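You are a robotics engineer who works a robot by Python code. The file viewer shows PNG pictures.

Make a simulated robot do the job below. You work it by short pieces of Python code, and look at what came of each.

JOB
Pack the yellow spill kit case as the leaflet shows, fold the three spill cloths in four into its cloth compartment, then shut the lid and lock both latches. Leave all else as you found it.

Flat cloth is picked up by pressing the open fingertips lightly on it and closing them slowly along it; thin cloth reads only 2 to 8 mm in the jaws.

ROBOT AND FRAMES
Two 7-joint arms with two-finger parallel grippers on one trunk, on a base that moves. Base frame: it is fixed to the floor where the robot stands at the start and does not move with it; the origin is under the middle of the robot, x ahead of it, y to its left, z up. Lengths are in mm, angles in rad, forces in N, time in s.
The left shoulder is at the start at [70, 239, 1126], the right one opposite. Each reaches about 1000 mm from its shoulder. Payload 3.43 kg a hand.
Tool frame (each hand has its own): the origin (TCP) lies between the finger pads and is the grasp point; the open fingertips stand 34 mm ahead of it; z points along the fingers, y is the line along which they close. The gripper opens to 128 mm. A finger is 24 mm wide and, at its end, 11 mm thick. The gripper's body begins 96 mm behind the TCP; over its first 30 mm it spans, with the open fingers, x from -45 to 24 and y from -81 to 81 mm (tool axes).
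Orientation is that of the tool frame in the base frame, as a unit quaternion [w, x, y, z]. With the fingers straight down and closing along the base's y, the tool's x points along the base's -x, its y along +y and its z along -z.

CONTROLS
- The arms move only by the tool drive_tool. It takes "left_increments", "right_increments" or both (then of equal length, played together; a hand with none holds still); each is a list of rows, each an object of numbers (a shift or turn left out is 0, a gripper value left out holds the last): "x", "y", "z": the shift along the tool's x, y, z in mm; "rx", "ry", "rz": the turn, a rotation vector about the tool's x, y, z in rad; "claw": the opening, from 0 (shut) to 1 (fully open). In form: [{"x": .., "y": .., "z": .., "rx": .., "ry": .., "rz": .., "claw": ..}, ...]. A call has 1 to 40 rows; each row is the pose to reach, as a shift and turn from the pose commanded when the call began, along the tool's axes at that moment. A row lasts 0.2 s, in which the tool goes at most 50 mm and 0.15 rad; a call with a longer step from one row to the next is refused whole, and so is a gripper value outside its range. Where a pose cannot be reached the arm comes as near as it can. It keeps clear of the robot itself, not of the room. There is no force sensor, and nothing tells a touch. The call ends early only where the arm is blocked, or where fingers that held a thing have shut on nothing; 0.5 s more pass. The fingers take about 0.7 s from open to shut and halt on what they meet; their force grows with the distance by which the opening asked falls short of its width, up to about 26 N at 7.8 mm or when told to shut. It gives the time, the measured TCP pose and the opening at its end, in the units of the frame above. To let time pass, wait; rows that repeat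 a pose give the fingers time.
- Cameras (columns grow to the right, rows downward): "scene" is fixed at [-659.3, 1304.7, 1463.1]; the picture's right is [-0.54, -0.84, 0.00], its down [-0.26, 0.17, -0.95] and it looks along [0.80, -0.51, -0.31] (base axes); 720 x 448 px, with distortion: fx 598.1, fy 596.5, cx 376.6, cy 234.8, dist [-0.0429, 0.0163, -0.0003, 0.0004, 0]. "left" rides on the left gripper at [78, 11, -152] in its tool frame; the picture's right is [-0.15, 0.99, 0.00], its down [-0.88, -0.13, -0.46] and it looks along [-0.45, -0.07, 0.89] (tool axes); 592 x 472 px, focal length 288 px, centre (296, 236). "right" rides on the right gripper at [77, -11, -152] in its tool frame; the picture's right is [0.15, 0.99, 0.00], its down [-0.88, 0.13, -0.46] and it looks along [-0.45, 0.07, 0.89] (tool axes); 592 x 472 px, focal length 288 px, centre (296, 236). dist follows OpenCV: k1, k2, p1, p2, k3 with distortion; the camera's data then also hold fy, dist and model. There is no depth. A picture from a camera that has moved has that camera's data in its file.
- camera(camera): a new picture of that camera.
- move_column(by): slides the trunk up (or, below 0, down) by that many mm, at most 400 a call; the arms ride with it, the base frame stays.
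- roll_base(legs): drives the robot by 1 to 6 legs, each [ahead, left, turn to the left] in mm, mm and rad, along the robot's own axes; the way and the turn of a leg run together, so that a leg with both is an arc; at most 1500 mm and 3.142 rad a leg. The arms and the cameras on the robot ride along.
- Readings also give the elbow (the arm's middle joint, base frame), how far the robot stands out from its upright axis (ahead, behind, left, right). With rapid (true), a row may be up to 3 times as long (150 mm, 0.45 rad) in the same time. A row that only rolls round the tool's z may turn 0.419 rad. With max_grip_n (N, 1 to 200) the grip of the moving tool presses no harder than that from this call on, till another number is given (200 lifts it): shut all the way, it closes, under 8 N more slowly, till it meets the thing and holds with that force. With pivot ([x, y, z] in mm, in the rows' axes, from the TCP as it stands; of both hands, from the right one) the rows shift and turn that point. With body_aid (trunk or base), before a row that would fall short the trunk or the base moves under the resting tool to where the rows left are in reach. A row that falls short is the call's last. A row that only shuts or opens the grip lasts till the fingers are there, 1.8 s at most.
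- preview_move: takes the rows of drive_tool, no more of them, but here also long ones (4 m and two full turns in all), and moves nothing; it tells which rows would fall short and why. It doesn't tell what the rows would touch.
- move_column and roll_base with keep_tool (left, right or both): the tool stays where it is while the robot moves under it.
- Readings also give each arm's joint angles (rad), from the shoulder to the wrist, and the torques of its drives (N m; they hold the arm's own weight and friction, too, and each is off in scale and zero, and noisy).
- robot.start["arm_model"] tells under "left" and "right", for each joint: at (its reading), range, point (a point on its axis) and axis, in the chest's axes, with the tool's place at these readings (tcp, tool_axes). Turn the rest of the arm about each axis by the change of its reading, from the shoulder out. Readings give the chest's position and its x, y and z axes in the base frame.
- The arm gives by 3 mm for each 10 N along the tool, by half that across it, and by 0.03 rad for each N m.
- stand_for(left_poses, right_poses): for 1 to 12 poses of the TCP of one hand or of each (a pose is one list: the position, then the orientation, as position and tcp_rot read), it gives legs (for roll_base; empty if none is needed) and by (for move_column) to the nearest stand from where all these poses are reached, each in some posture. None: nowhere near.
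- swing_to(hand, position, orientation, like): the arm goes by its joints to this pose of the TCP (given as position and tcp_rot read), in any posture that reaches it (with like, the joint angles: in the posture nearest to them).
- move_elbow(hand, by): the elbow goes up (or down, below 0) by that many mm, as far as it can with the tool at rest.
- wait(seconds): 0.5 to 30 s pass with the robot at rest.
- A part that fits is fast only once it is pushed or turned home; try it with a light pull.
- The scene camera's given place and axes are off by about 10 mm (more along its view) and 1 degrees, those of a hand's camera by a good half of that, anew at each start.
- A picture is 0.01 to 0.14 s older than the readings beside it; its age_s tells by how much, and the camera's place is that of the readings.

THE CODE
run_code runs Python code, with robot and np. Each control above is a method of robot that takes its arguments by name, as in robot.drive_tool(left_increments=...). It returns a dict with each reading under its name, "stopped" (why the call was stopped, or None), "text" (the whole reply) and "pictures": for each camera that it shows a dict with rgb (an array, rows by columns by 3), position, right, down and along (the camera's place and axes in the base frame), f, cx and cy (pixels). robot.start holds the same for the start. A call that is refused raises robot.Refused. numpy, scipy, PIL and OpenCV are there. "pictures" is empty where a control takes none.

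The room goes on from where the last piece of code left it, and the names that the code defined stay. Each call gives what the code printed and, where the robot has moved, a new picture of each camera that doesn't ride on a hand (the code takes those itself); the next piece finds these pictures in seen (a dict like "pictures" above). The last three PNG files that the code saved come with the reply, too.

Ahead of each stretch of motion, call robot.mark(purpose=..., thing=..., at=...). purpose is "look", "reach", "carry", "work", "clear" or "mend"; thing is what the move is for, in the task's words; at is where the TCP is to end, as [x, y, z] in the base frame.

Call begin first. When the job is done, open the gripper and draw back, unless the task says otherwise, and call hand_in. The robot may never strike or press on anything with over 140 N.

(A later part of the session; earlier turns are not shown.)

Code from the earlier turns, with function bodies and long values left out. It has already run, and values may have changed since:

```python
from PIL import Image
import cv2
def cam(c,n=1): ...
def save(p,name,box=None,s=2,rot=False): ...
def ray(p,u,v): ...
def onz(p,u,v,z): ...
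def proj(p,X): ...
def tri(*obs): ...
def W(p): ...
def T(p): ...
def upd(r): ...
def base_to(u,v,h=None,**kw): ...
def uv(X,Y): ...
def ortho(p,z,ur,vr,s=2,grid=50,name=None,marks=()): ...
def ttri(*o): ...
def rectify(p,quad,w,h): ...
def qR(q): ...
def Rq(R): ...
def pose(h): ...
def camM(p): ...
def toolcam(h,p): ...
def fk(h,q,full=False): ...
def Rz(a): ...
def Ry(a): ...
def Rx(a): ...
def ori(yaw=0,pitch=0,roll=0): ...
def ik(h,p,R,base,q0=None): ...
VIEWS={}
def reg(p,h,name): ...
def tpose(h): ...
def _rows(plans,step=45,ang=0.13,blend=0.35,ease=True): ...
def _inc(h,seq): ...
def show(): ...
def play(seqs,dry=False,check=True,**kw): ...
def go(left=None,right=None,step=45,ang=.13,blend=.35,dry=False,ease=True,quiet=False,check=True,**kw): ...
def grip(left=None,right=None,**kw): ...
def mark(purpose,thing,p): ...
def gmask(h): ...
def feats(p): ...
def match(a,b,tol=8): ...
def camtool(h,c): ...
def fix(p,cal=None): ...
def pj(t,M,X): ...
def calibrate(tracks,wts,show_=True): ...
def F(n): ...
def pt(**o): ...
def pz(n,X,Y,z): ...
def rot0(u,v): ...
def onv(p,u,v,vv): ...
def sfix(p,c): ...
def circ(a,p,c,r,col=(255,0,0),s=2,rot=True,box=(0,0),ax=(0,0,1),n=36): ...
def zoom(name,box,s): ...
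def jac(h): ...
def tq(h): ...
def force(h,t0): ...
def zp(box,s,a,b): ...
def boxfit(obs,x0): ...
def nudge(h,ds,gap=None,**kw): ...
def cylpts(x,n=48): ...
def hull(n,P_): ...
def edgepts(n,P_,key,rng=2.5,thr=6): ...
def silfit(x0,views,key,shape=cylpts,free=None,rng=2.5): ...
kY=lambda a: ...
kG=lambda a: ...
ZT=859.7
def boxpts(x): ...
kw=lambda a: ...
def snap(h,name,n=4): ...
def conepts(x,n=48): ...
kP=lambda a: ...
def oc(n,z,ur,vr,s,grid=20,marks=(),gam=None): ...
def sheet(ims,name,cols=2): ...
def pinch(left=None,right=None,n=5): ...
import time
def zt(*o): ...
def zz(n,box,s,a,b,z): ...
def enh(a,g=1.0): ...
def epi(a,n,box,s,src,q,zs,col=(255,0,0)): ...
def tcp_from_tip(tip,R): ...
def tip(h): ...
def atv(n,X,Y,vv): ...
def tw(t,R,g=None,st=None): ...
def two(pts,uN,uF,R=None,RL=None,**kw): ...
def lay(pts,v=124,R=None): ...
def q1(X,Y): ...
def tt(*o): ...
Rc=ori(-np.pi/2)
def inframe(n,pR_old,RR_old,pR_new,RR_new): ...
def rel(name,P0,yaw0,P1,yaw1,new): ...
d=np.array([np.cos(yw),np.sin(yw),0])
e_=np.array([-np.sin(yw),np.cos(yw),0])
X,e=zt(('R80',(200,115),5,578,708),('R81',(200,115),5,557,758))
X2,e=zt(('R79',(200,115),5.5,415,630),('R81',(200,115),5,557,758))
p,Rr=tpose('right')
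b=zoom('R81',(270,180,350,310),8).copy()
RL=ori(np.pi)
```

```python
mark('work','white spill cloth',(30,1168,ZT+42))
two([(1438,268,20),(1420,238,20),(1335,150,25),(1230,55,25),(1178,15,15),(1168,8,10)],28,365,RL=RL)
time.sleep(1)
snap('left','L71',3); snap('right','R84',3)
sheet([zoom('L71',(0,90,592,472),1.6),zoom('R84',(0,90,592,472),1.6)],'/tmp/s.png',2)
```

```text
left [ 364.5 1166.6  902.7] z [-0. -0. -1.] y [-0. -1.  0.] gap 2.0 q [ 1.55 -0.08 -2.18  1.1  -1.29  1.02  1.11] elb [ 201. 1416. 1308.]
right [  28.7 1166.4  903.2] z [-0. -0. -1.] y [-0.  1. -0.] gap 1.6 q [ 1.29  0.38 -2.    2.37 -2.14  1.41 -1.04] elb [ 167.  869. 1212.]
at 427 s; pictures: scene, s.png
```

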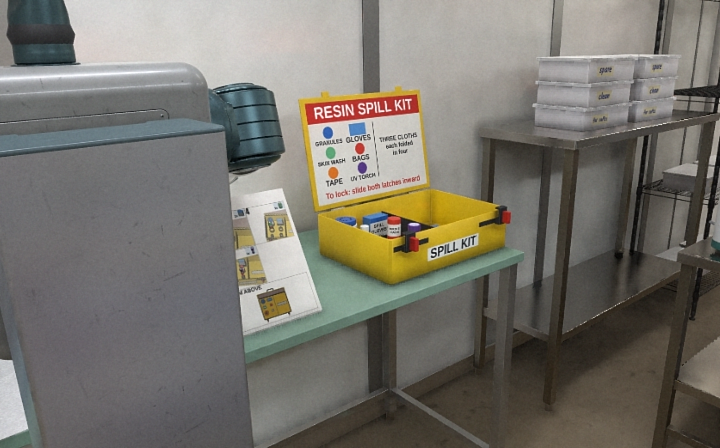

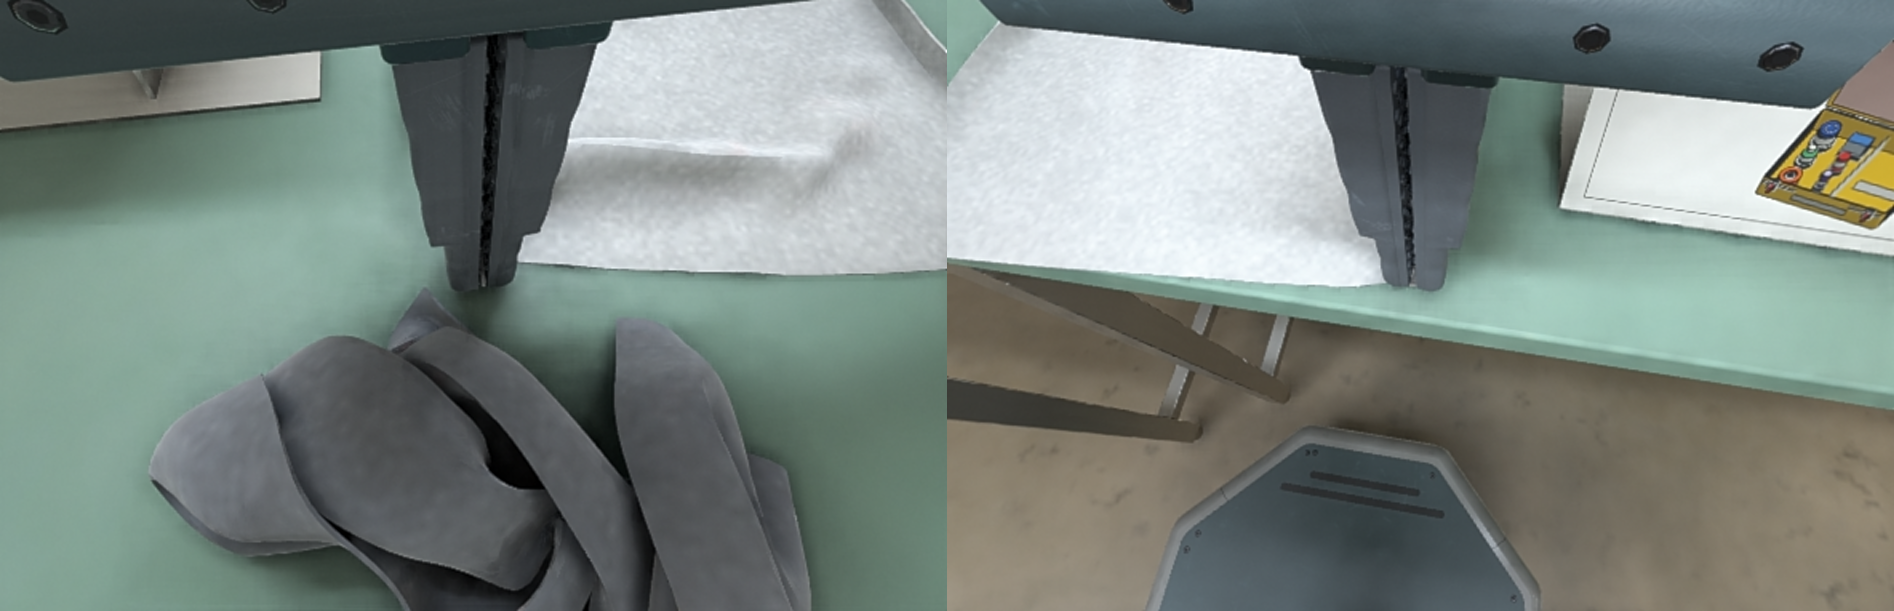

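```python
save(F('L71'),'/tmp/L71.png',rot=True,s=2)
for X,Y in((720,360),(1030,375),(1184,250),(1100,180),(660,510),(1184,520)): print(pz('L71',X,Y,ZT+3))
```

```text
[ 307.9 1223.6  862.7]
[ 332.4 1337.6  862.7]
[ 281.1 1434.9  862.7]
[ 233.8 1423.7  862.7]
[ 365.4 1188.2  862.7]
[ 395.2 1359.4  862.7]
at 427 s; pictures: L71.png
```

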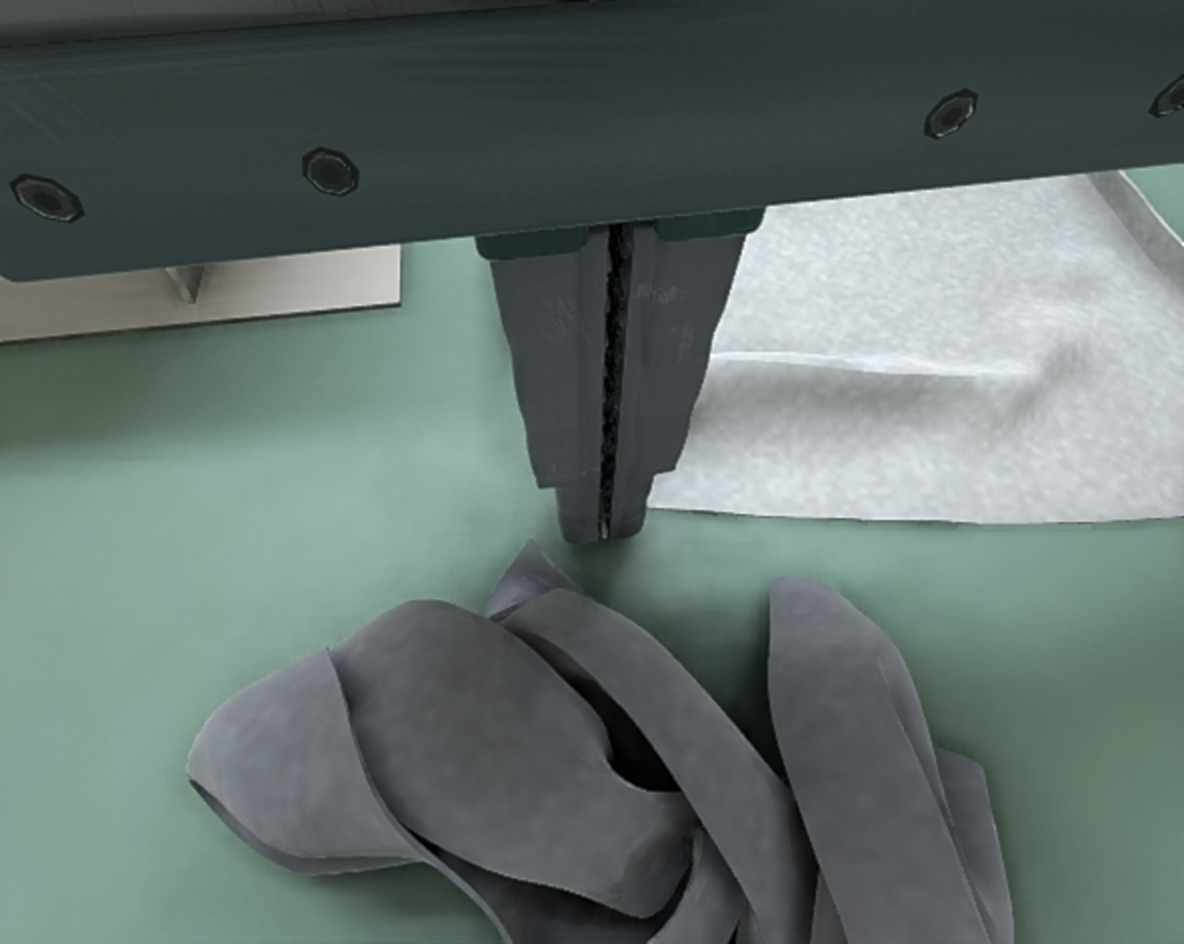

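```python
go(left=[tw((386,1172,ZT+10),ori(np.pi,-.5),None,10)],right=[tw((24,1168,ZT+8),ori(0),None,10)],ang=.1)
mark('clear','white spill cloth',(70,1295,ZT+200))
grip(left=26,right=30)
go(left=[tw((388,1165,ZT+40),ori(np.pi,-.45),28,20),tw((370,1200,ZT+130),ori(2.6,-.2),40,30),((335,1260,ZT+200),ori(1.5),44),((320,1290,ZT+200),ori(0.1),44)],
   right=[tw((24,1161,ZT+40),ori(0),30,20),tw((40,1200,ZT+120),ori(0),40,30),((60,1260,ZT+190),ori(0),44),((70,1295,ZT+200),ori(0),44)],ang=.14)
time.sleep(1)
snap('left','L72',3); snap('right','R85',3)
sheet([oc('L72',ZT+2,(-20,440),(1120,1500),2),oc('R85',ZT+2,(-20,440),(1120,1500),2)],'/tmp/s.png',2)
```

```text
left [ 369.  1172.   899.7] z [ 0.48 -0.   -0.88] y [ 0. -1.  0.] gap 2.0 q [ 1.53 -0.01 -2.18  1.49 -2.17  1.02  1.85] elb [ 204. 1447. 1302.]
right [  24.3 1167.6  902.5] z [ 0. -0. -1.] y [-0.  1. -0.] gap 1.6 q [ 1.28  0.37 -2.    2.38 -2.15  1.43 -1.03] elb [ 166.  873. 1209.]
gaps 26.0 29.7
left [ 320.2 1290.8 1059.2] z [ 0. -0. -1.] y [-0.1   0.99 -0.  ] gap 43.5 q [ 1.72  0.34 -1.9   1.66 -1.45  1.28 -1.77] elb [ 187. 1591. 1389.]
right [  70.4 1294.3 1059.2] z [ 0.  0. -1.] y [-0.  1.  0.] gap 43.7 q [ 1.56  0.1  -1.68  2.2  -1.65  1.49 -1.04] elb [ 206.  988. 1327.]
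at 436 s; pictures: scene, s.png
```

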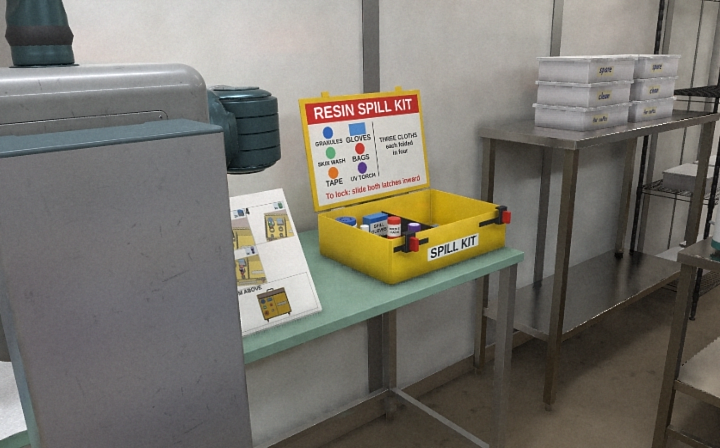

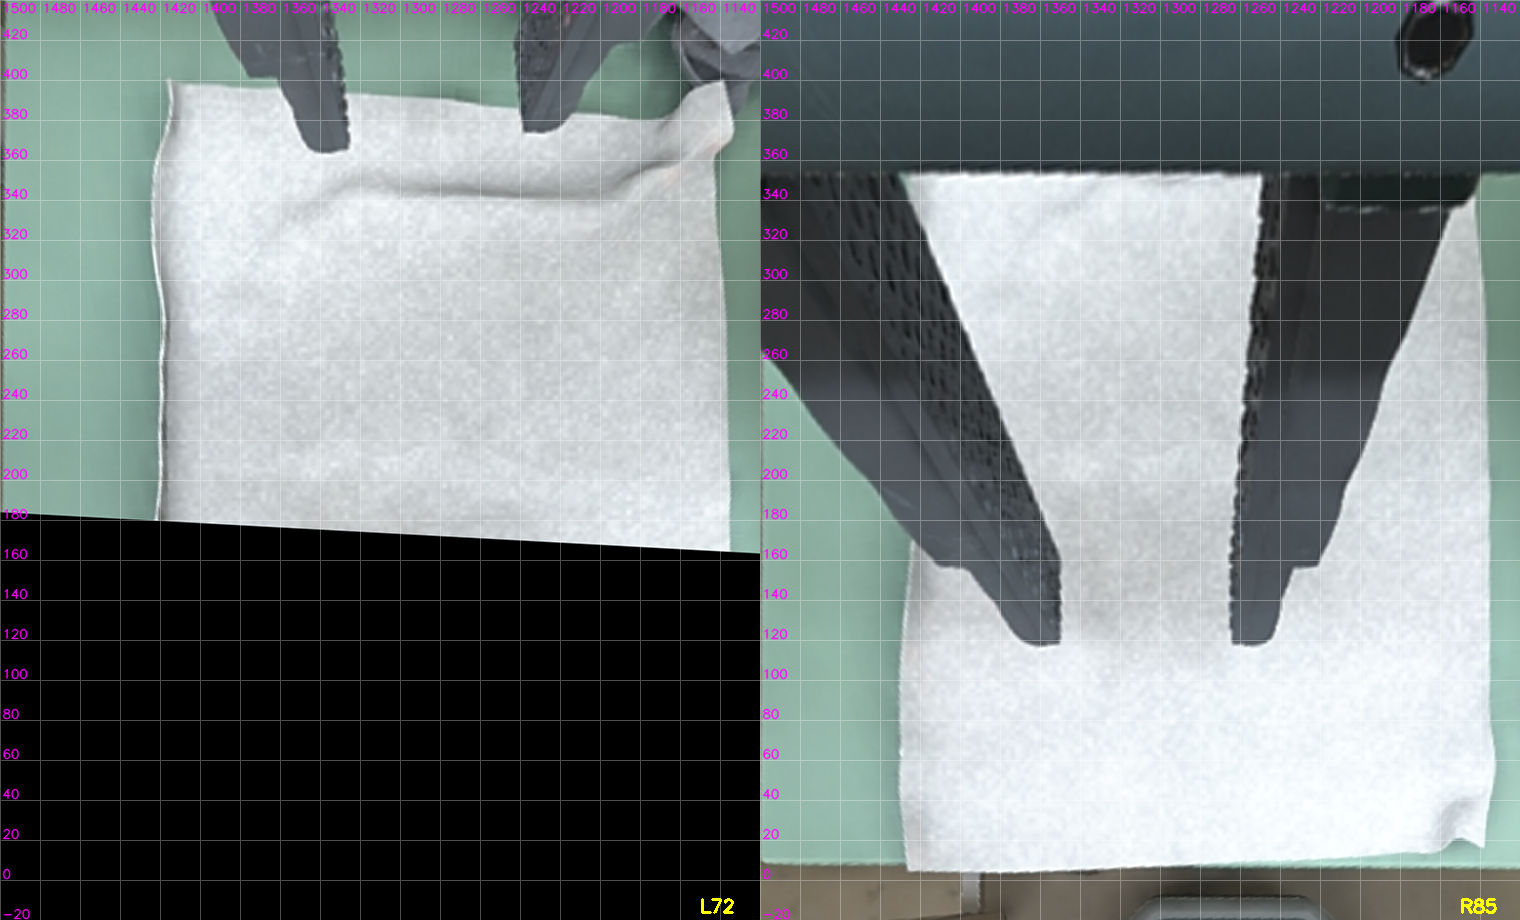

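```python
mark('reach','white spill cloth',(39,1281.5,893.5))
go(left=[((369,1287,945),ori(0),44,35),((369,1287,893.5),ori(0),44,15)],right=[((39,1281.5,945),ori(0),44,35),((39,1281.5,893.5),ori(0),44,15)])
mark('work','white spill cloth',(39,1281.5,893.5))
pinch(left=True,right=True,n=5)
snap('left','L73',3); snap('right','R86',3)
sheet([zoom('L73',(100,120,500,400),2),zoom('R86',(100,120,500,400),2)],'/tmp/s.png',2)
```

```text
left [ 369.1 1286.8  895.5] z [-0. -0. -1.] y [-0.  1. -0.] gap 43.3 q [ 1.46  0.22 -1.97  1.3  -1.56  1.13 -2.04] elb [ 197. 1543. 1277.]
right [  38.8 1280.9  895.4] z [ 0.  0. -1.] y [-0.  1.  0.] gap 43.7 q [ 1.3   0.09 -1.96  2.14 -2.04  1.39 -1.  ] elb [ 187.  988. 1209.]
gaps 6.4 2.3 [ 369.6 1286.4  897.9] [  38.5 1281.4  895.4]
at 441 s; pictures: scene, s.png
```

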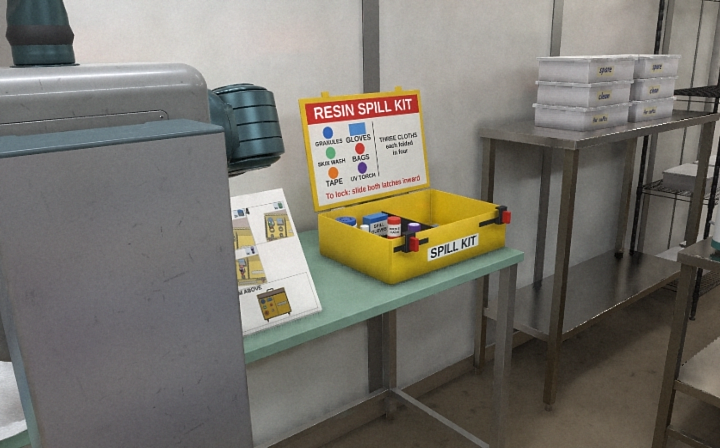

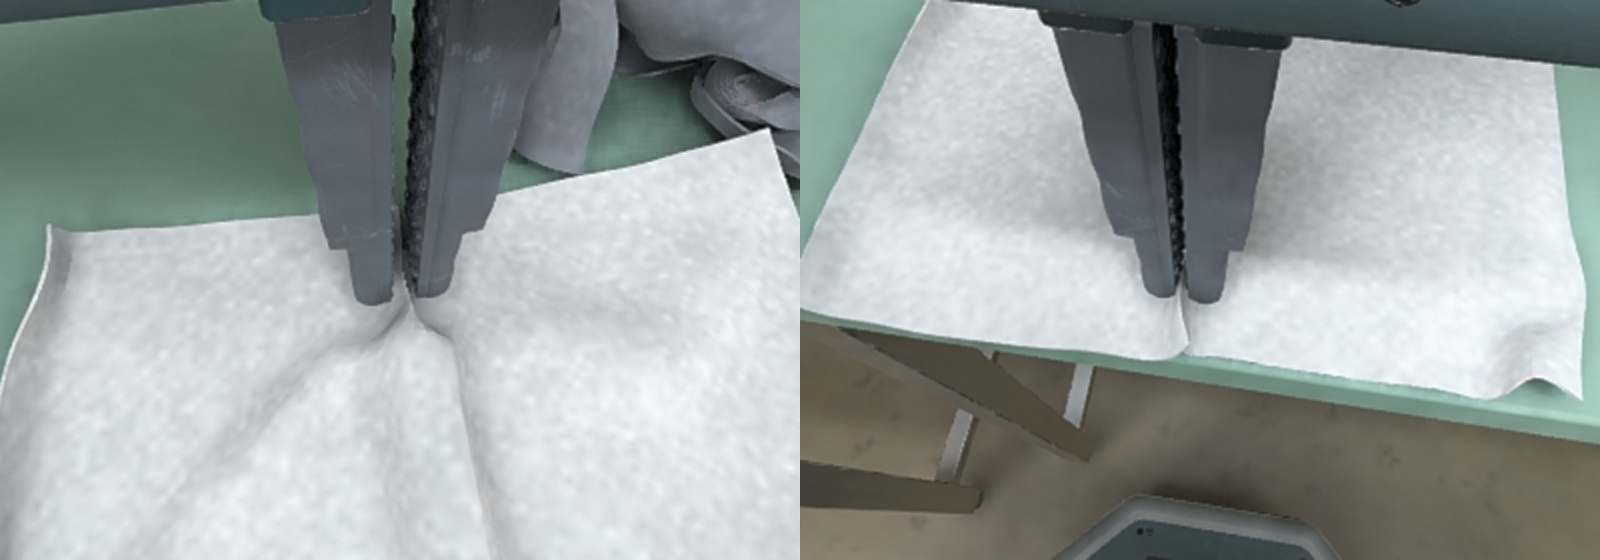

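```python
mark('work','white spill cloth',(42,1400,ZT+200))
go(left=[tw((374,1289,ZT+45),ori(0),None,20),tw((378,1310,ZT+135),ori(0),None,25),tw((379,1400,ZT+168),ori(0),None,25)],
   right=[tw((39,1284,ZT+45),ori(0),None,20),tw((41,1308,ZT+135),ori(0),None,25),tw((42,1400,ZT+168),ori(0),None,25)])
time.sleep(2.5)
snap('left','L74',3); snap('right','R87',3)
sheet([zoom('L74',(150,120,450,440),2.6),zoom('R87',(150,120,450,440),2.6)],'/tmp/s.png',2)
```

```text
left [ 377.8 1401.5 1056.8] z [-0.   -0.01 -1.  ] y [-0.    1.   -0.01] gap 2.8 q [ 1.71  0.5  -1.9   1.52 -1.44  1.31 -2.15] elb [ 165. 1655. 1378.]
right [  42.6 1400.6 1060. ] z [-0. -0. -1.] y [ 0.  1. -0.] gap 2.3 q [ 1.53 -0.16 -1.65  1.98 -1.64  1.52 -0.99] elb [ 193. 1100. 1316.]
at 445 s; pictures: scene, s.png
```

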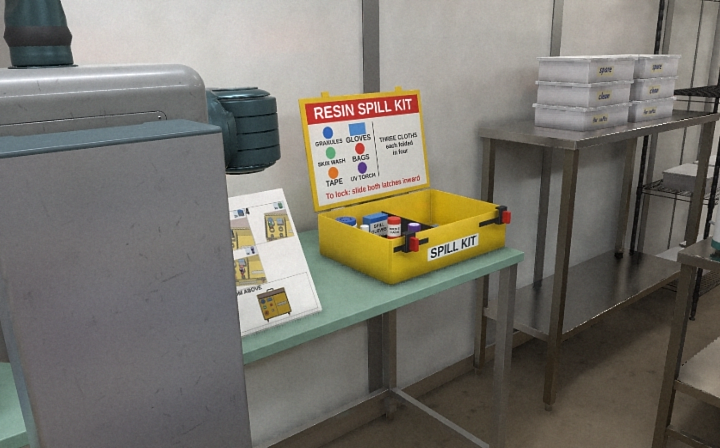

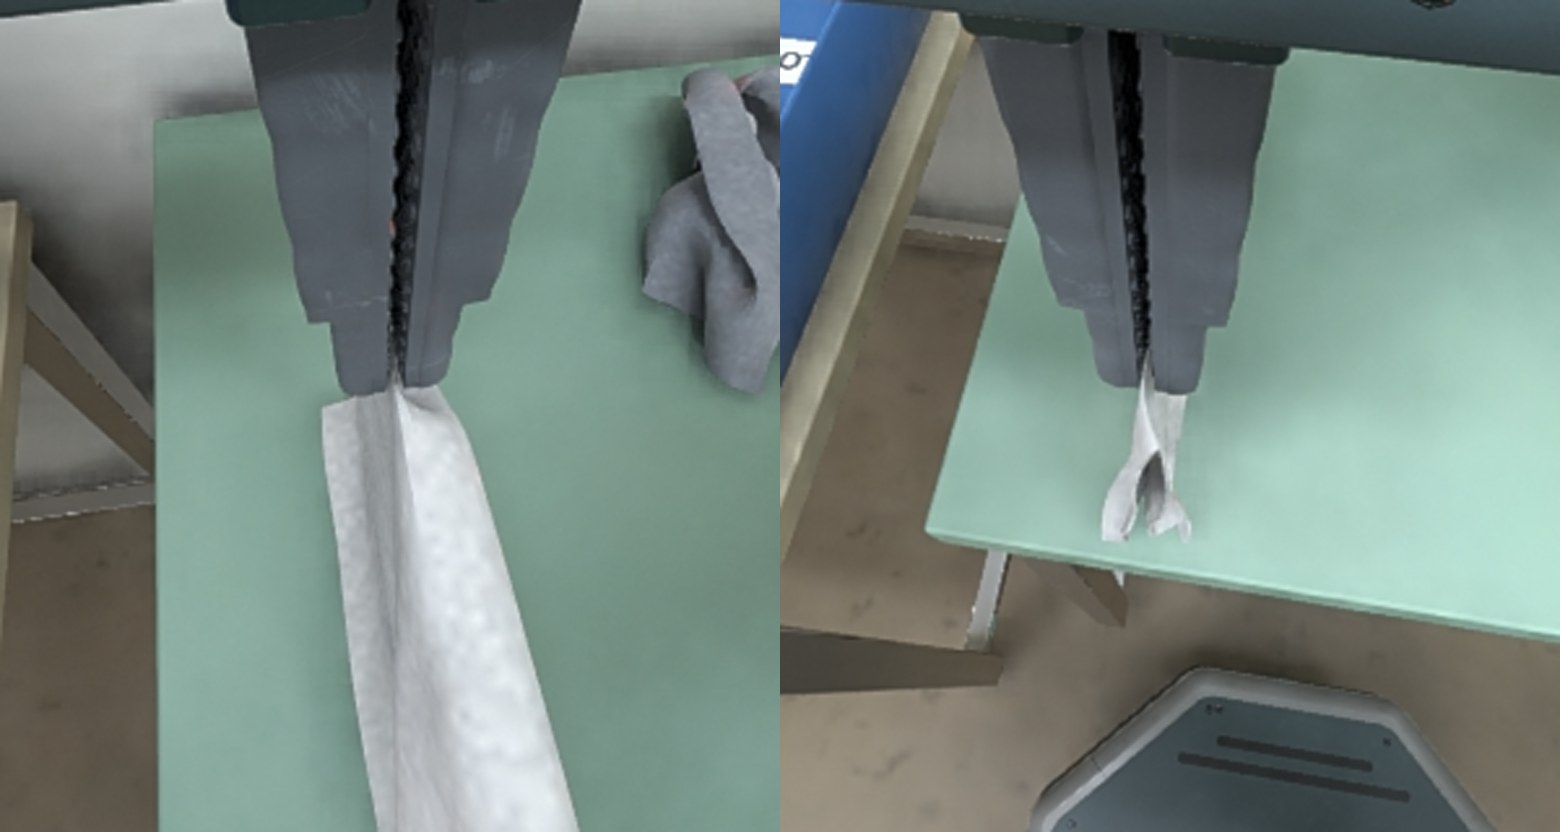

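```python
mark('work','white spill cloth',(42,1264,ZT+41))
two([(1394,138,20),(1354,100,20),(1290,34,20),(1264,7,12)],42.5,378)
mark('clear','white spill cloth',(130,1335,ZT+210))
grip(left=26,right=26)
go(left=[tw((378,1256,ZT+35),ori(0),28,20),tw((370,1300,ZT+130),ori(0),30,35),((340,1390,ZT+215),ori(0),40)],
   right=[tw((42,1256,ZT+35),ori(0),28,20),tw((70,1285,ZT+125),ori(-.2),45,35),((110,1325,ZT+215),ori(-.5),70)],ang=.14)
time.sleep(1.5)
snap('left','L75',3); snap('right','R88',3)
sheet([oc('L75',ZT+3,(-20,440),(1200,1460),2),oc('R88',ZT+3,(-20,440),(1200,1460),2)],'/tmp/s.png',2)
```

```text
left [ 377.7 1263.8  900.9] z [ 0.  0. -1.] y [0.01 1.   0.  ] gap 2.8 q [ 1.46  0.17 -1.95  1.24 -1.56  1.15 -2.06] elb [ 200. 1521. 1276.]
right [  42.6 1263.6  900.8] z [-0.  0. -1.] y [-0.  1.  0.] gap 2.3 q [ 1.33  0.13 -1.98  2.17 -2.03  1.37 -1.  ] elb [ 190.  972. 1221.]
gaps 25.7 26.3
left [ 339.6 1390.3 1074.5] z [ 0.  0. -1.] y [-0.  1.  0.] gap 40.7 q [ 1.74  0.53 -1.89  1.68 -1.45  1.32 -2.03] elb [ 158. 1667. 1392.]
right [ 109.2 1326.6 1075.6] z [ 0.  0. -1.] y [0.48 0.88 0.  ] gap 70.3 q [ 1.57  0.06 -1.64  2.04 -1.6   1.51 -0.67] elb [ 207. 1003. 1335.]
at 452 s; pictures: scene, s.png
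```

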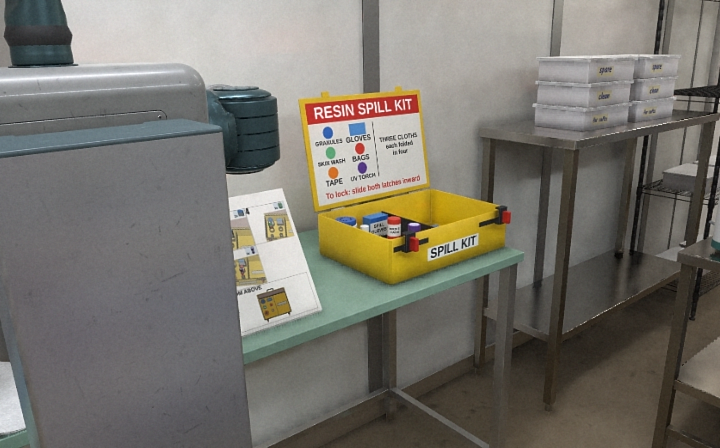

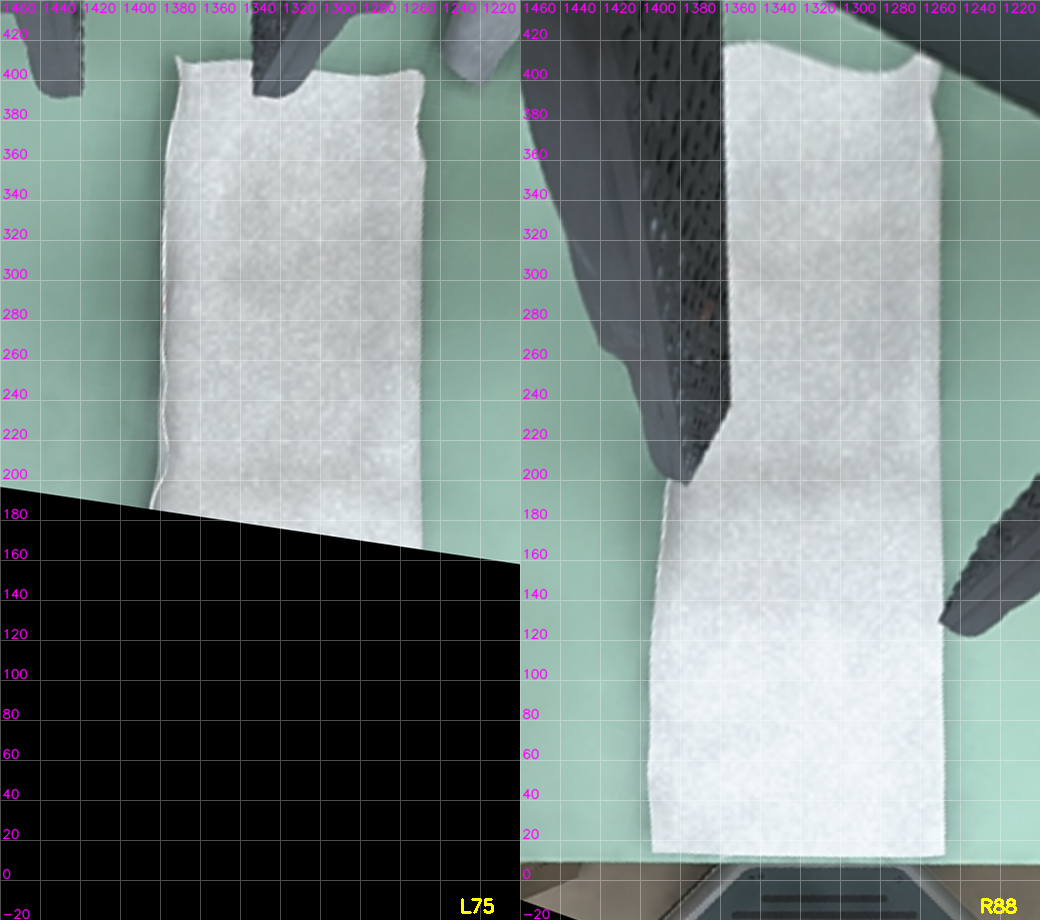

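```python
a=enh(zoom('L75',(230,220,400,472),4)); b=enh(zoom('R88',(170,130,400,400),3.73))
h=min(a.shape[0],b.shape[0])
Image.fromarray(np.hstack([a[:h],b[:h]])).save('/tmp/z.png')
```

```text
at 452 s; pictures: z.png
```

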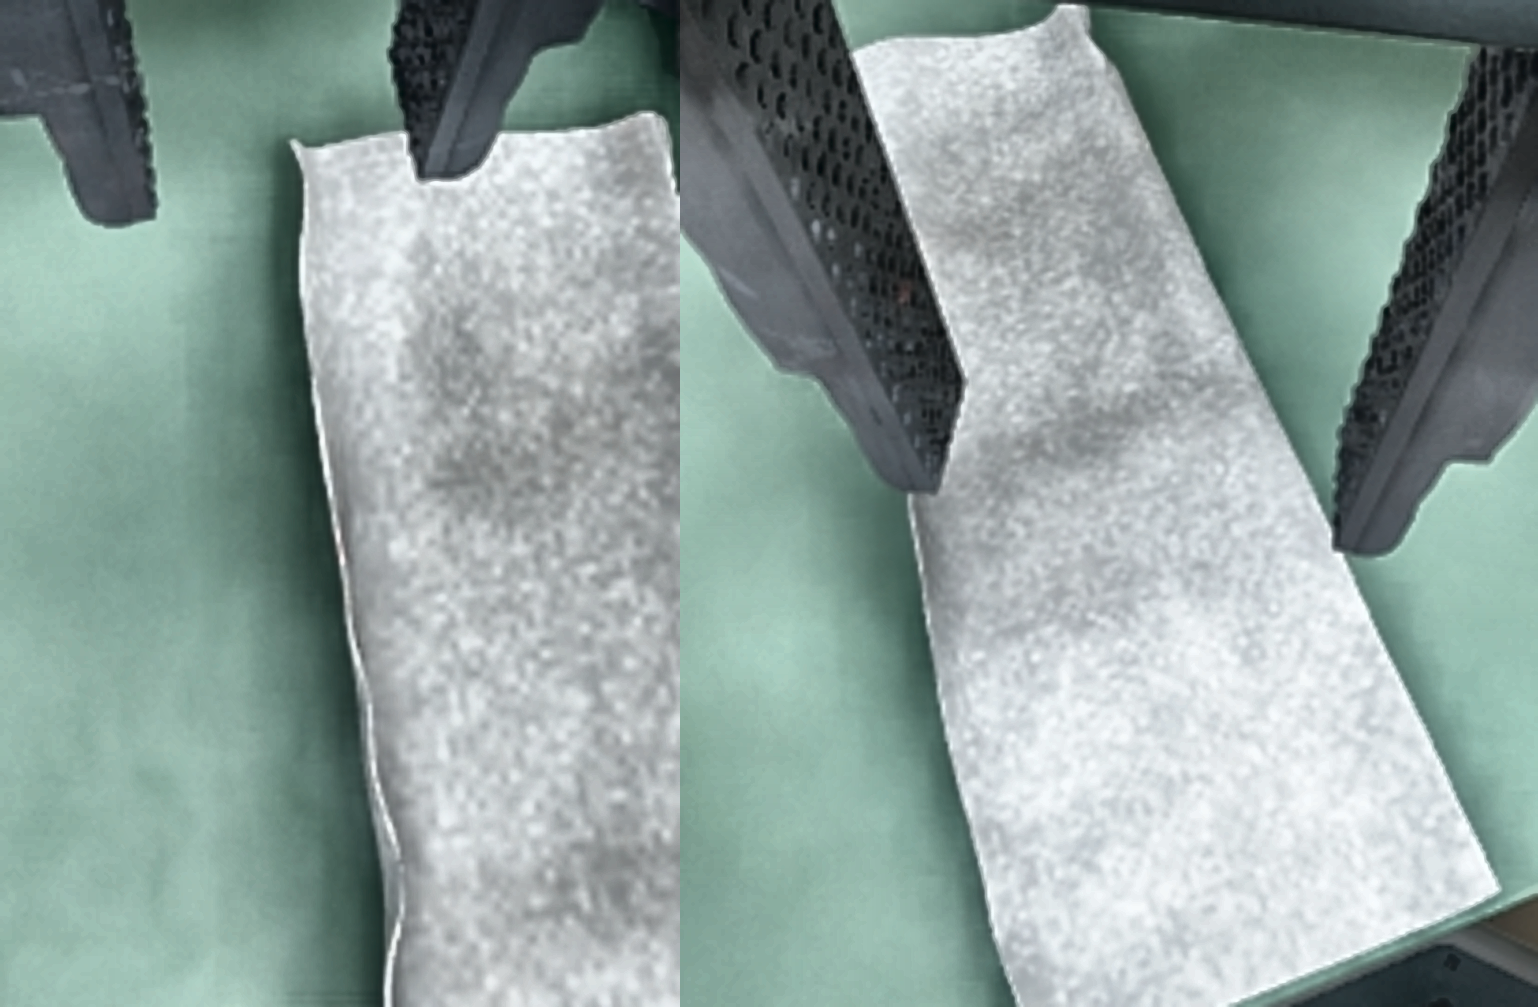

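```python
mark('reach','white spill cloth',(214.7,1321,892.5))
go(left=[((250,1440,1030),ori(-.45,.4),40),((185,1448,965),ori(-.85,.75),60)],right=[((170,1321,1030),ori(-1.05),80),((214.7,1321,975),Rc,84)],step=30,ang=.14)
time.sleep(.5)
snap('left','L76',3); snap('right','R89',3)
save(F('L76'),'/tmp/L76.png',rot=True,s=2)
save(F('R89'),'/tmp/R89.png',rot=True,s=2)
```

```text
left [ 185.1 1447.6  965.3] z [ 0.45 -0.51 -0.73] y [ 0.75  0.66 -0.  ] gap 60.8 q [ 1.35  1.15 -2.    2.34 -2.7   0.59 -2.28] elb [ -30. 1856. 1279.]
right [ 214.9 1320.5  974.6] z [ 0. -0. -1.] y [ 1. -0.  0.] gap 84.3 q [ 1.41  0.11 -1.72  1.72 -1.76  1.43  0.07] elb [ 200.  985. 1265.]
at 455 s; pictures: scene, L76.png, R89.png
```

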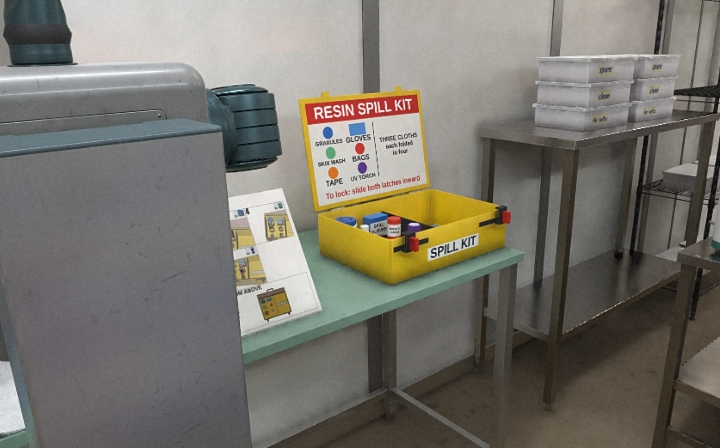

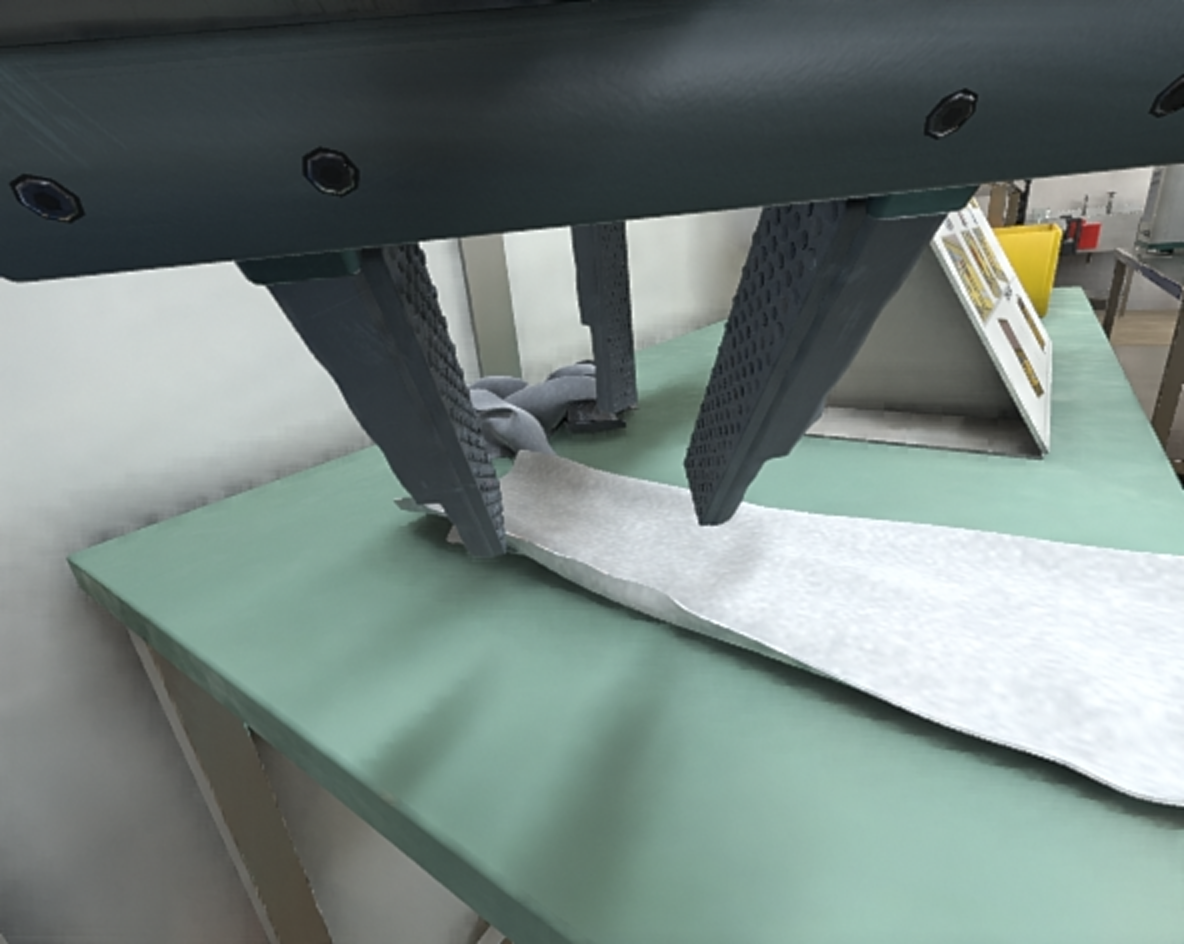

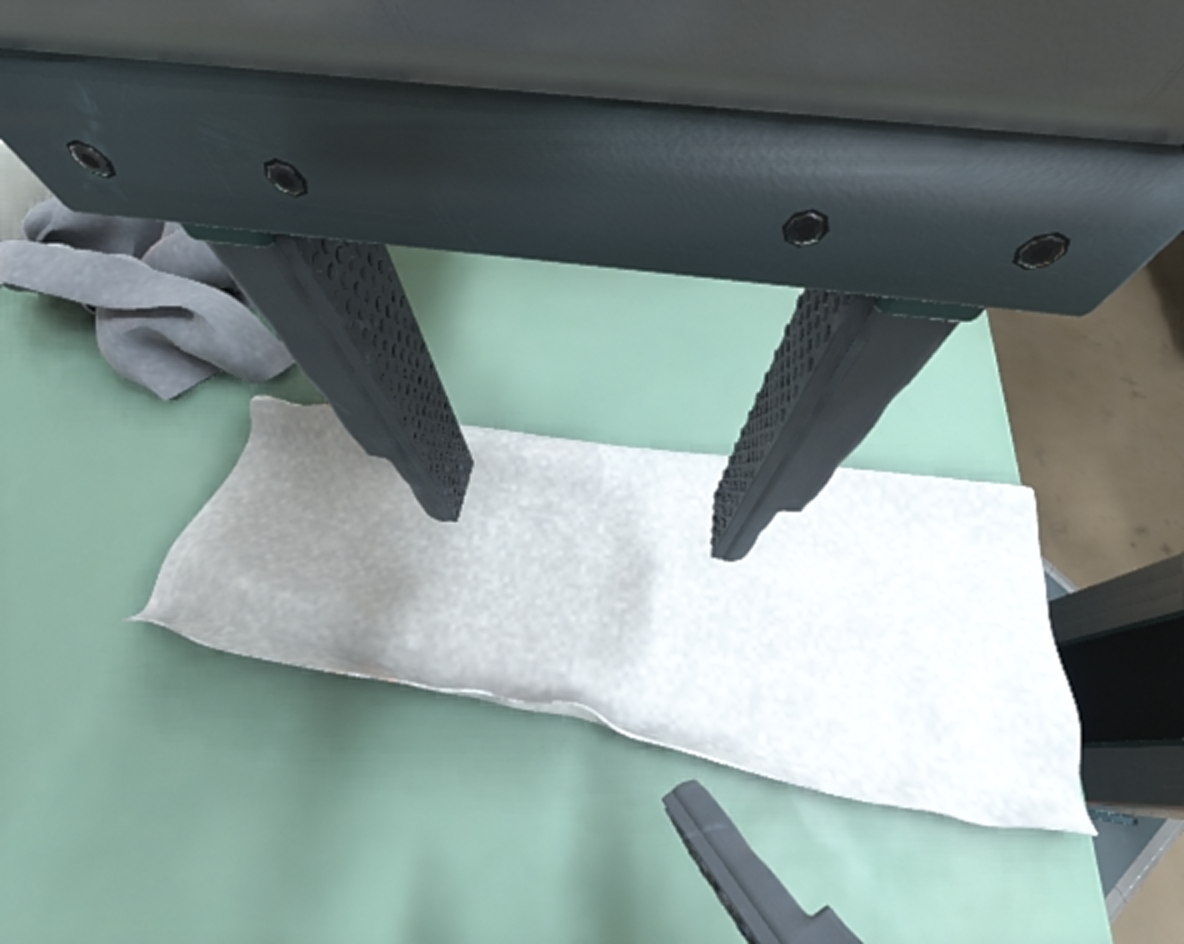

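```python
a=enh(zoom('L76',(185,215,400,350),7))
Image.fromarray(a).save('/tmp/z.png')
b=enh(zoom('L76',(380,290,592,425),7))
Image.fromarray(b).save('/tmp/z2.png')
for X,Y in((398,503),(450,540),(560,578),(680,628),(800,668),(940,725),(1140,798)): print((X,Y),pz('L76',X,Y,ZT+2),pz('L76',X,Y,ZT+12))
```

```text
(398, 503) [ 446.8 1341.6  861.7] [ 424.5 1356.   871.7]
(450, 540) [ 363.6 1365.9  861.7] [ 346.6 1378.6  871.7]
(560, 578) [ 273.6 1370.4  861.7] [ 262.4 1382.9  871.7]
(680, 628) [ 199.5 1379.5  861.7] [ 193.  1391.4  871.7]
(800, 668) [ 147.8 1380.7  861.7] [ 144.6 1392.5  871.7]
(940, 725) [ 100.6 1386.6  861.7] [ 100.4 1398.1  871.7]
(1140, 798) [  52.  1389.5  861.7] [  55.  1400.7  871.7]
at 455 s; pictures: z.png, z2.png
```

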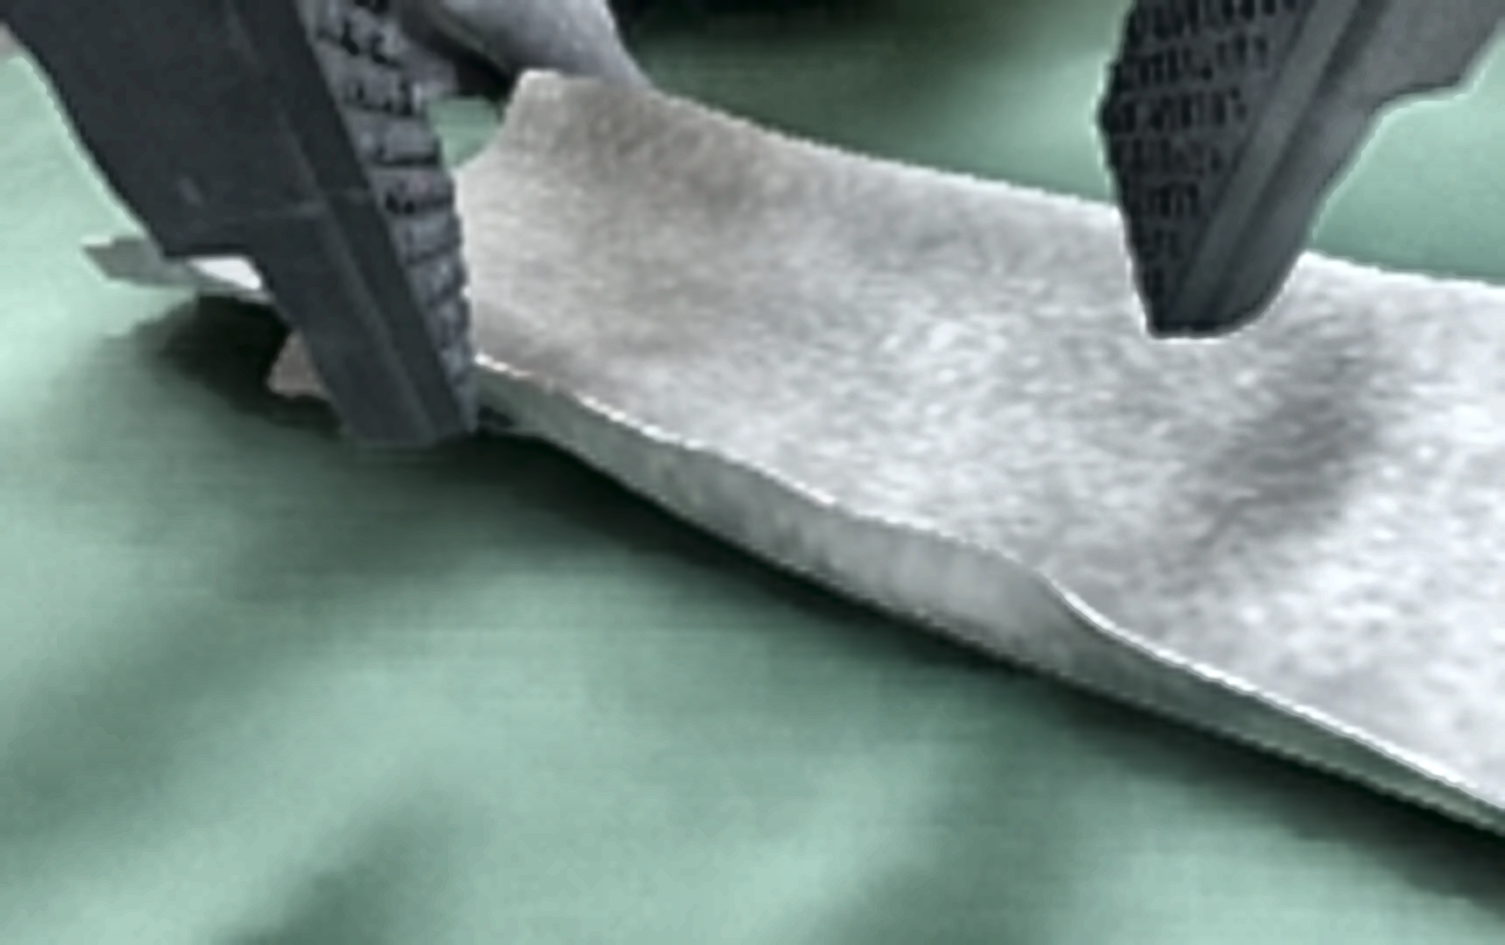

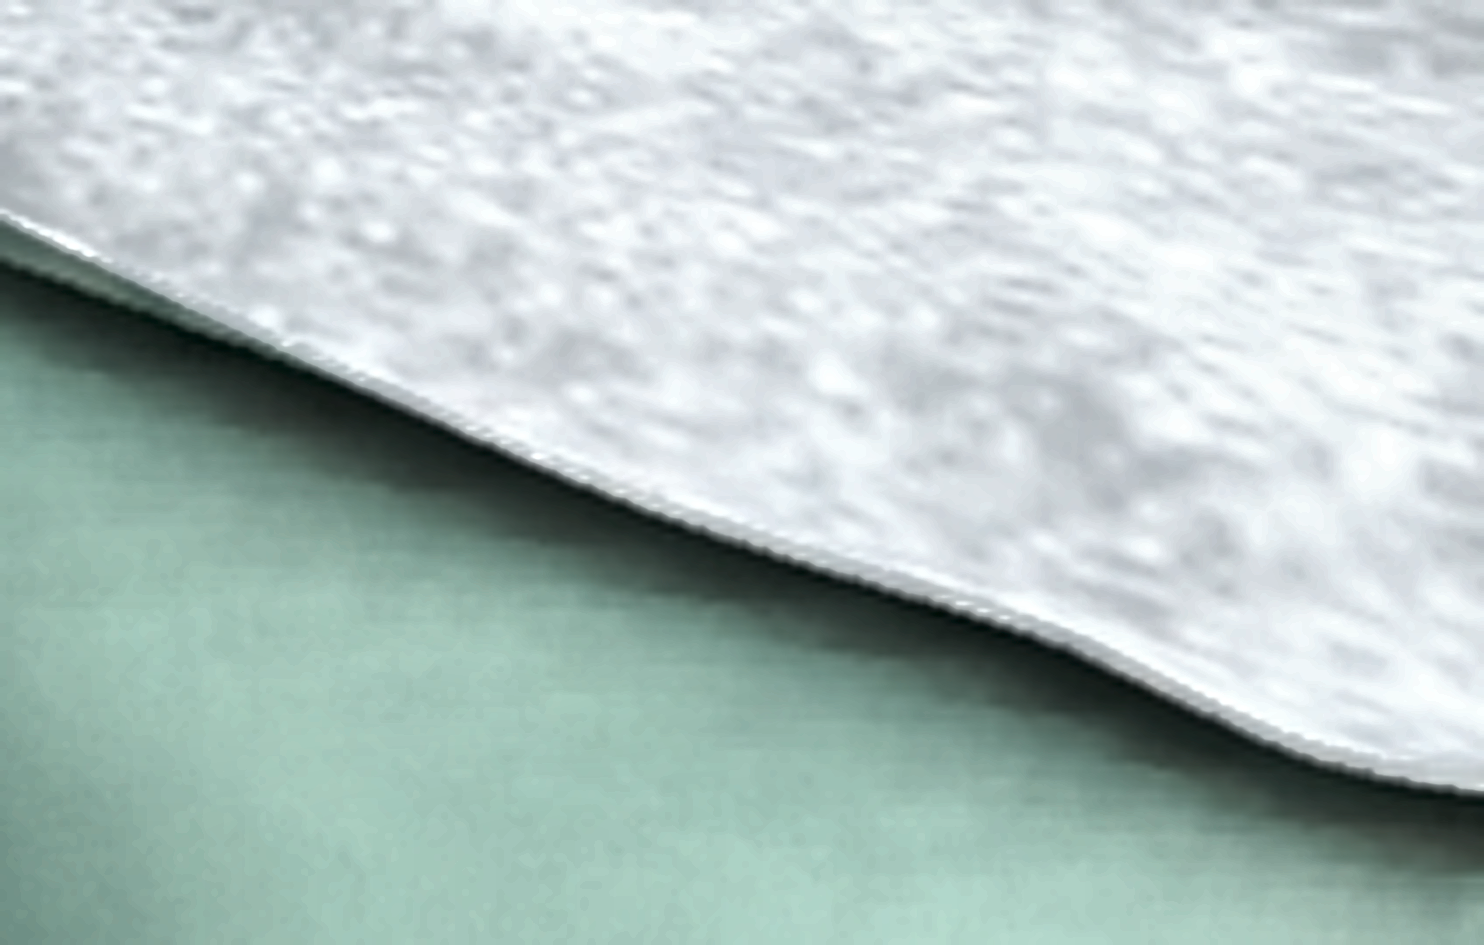

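```python
names=[k for k in VIEWS if (k[0]=='L' and 30<=int(''.join(c for c in k[1:] if c.isdigit()) or 0)<=61) or (k[0]=='R' and 34<=int(''.join(c for c in k[1:] if c.isdigit()) or 0)<=73)]
print(names)
ims=[]
for n in names:
    a=zoom(n,(96,110,496,440),.55).copy(); cv2.putText(a,n,(4,16),0,.55,(255,255,0),2); ims.append(a)
sheet(ims[:40],'/tmp/s.png',8); sheet(ims[40:],'/tmp/s2.png',8)
```

```text
['R34', 'L30', 'R35', 'L31', 'R36', 'L32', 'R37', 'L33', 'R38', 'L34', 'R39', 'L35', 'R40', 'L36', 'R41', 'R42', 'R43', 'R44', 'L37', 'L38', 'L39', 'R45', 'L40', 'R46', 'L41', 'R47', 'R48', 'R49', 'R50', 'L42', 'R51', 'L43', 'R52', 'L44', 'R53', 'L45', 'R54', 'L46', 'R55', 'L47', 'R56', 'L48', 'R57', 'L49', 'R58', 'R59', 'L50', 'R60', 'L51', 'R61', 'L52', 'L53', 'R62', 'L54', 'R63', 'R64', 'L55', 'L56', 'R65', 'L57', 'R66', 'L58', 'R67', 'L59', 'R68', 'L60', 'R69', 'R70', 'R71', 'R72', 'L61', 'R73']
at 455 s; pictures: s.png, s2.png
```

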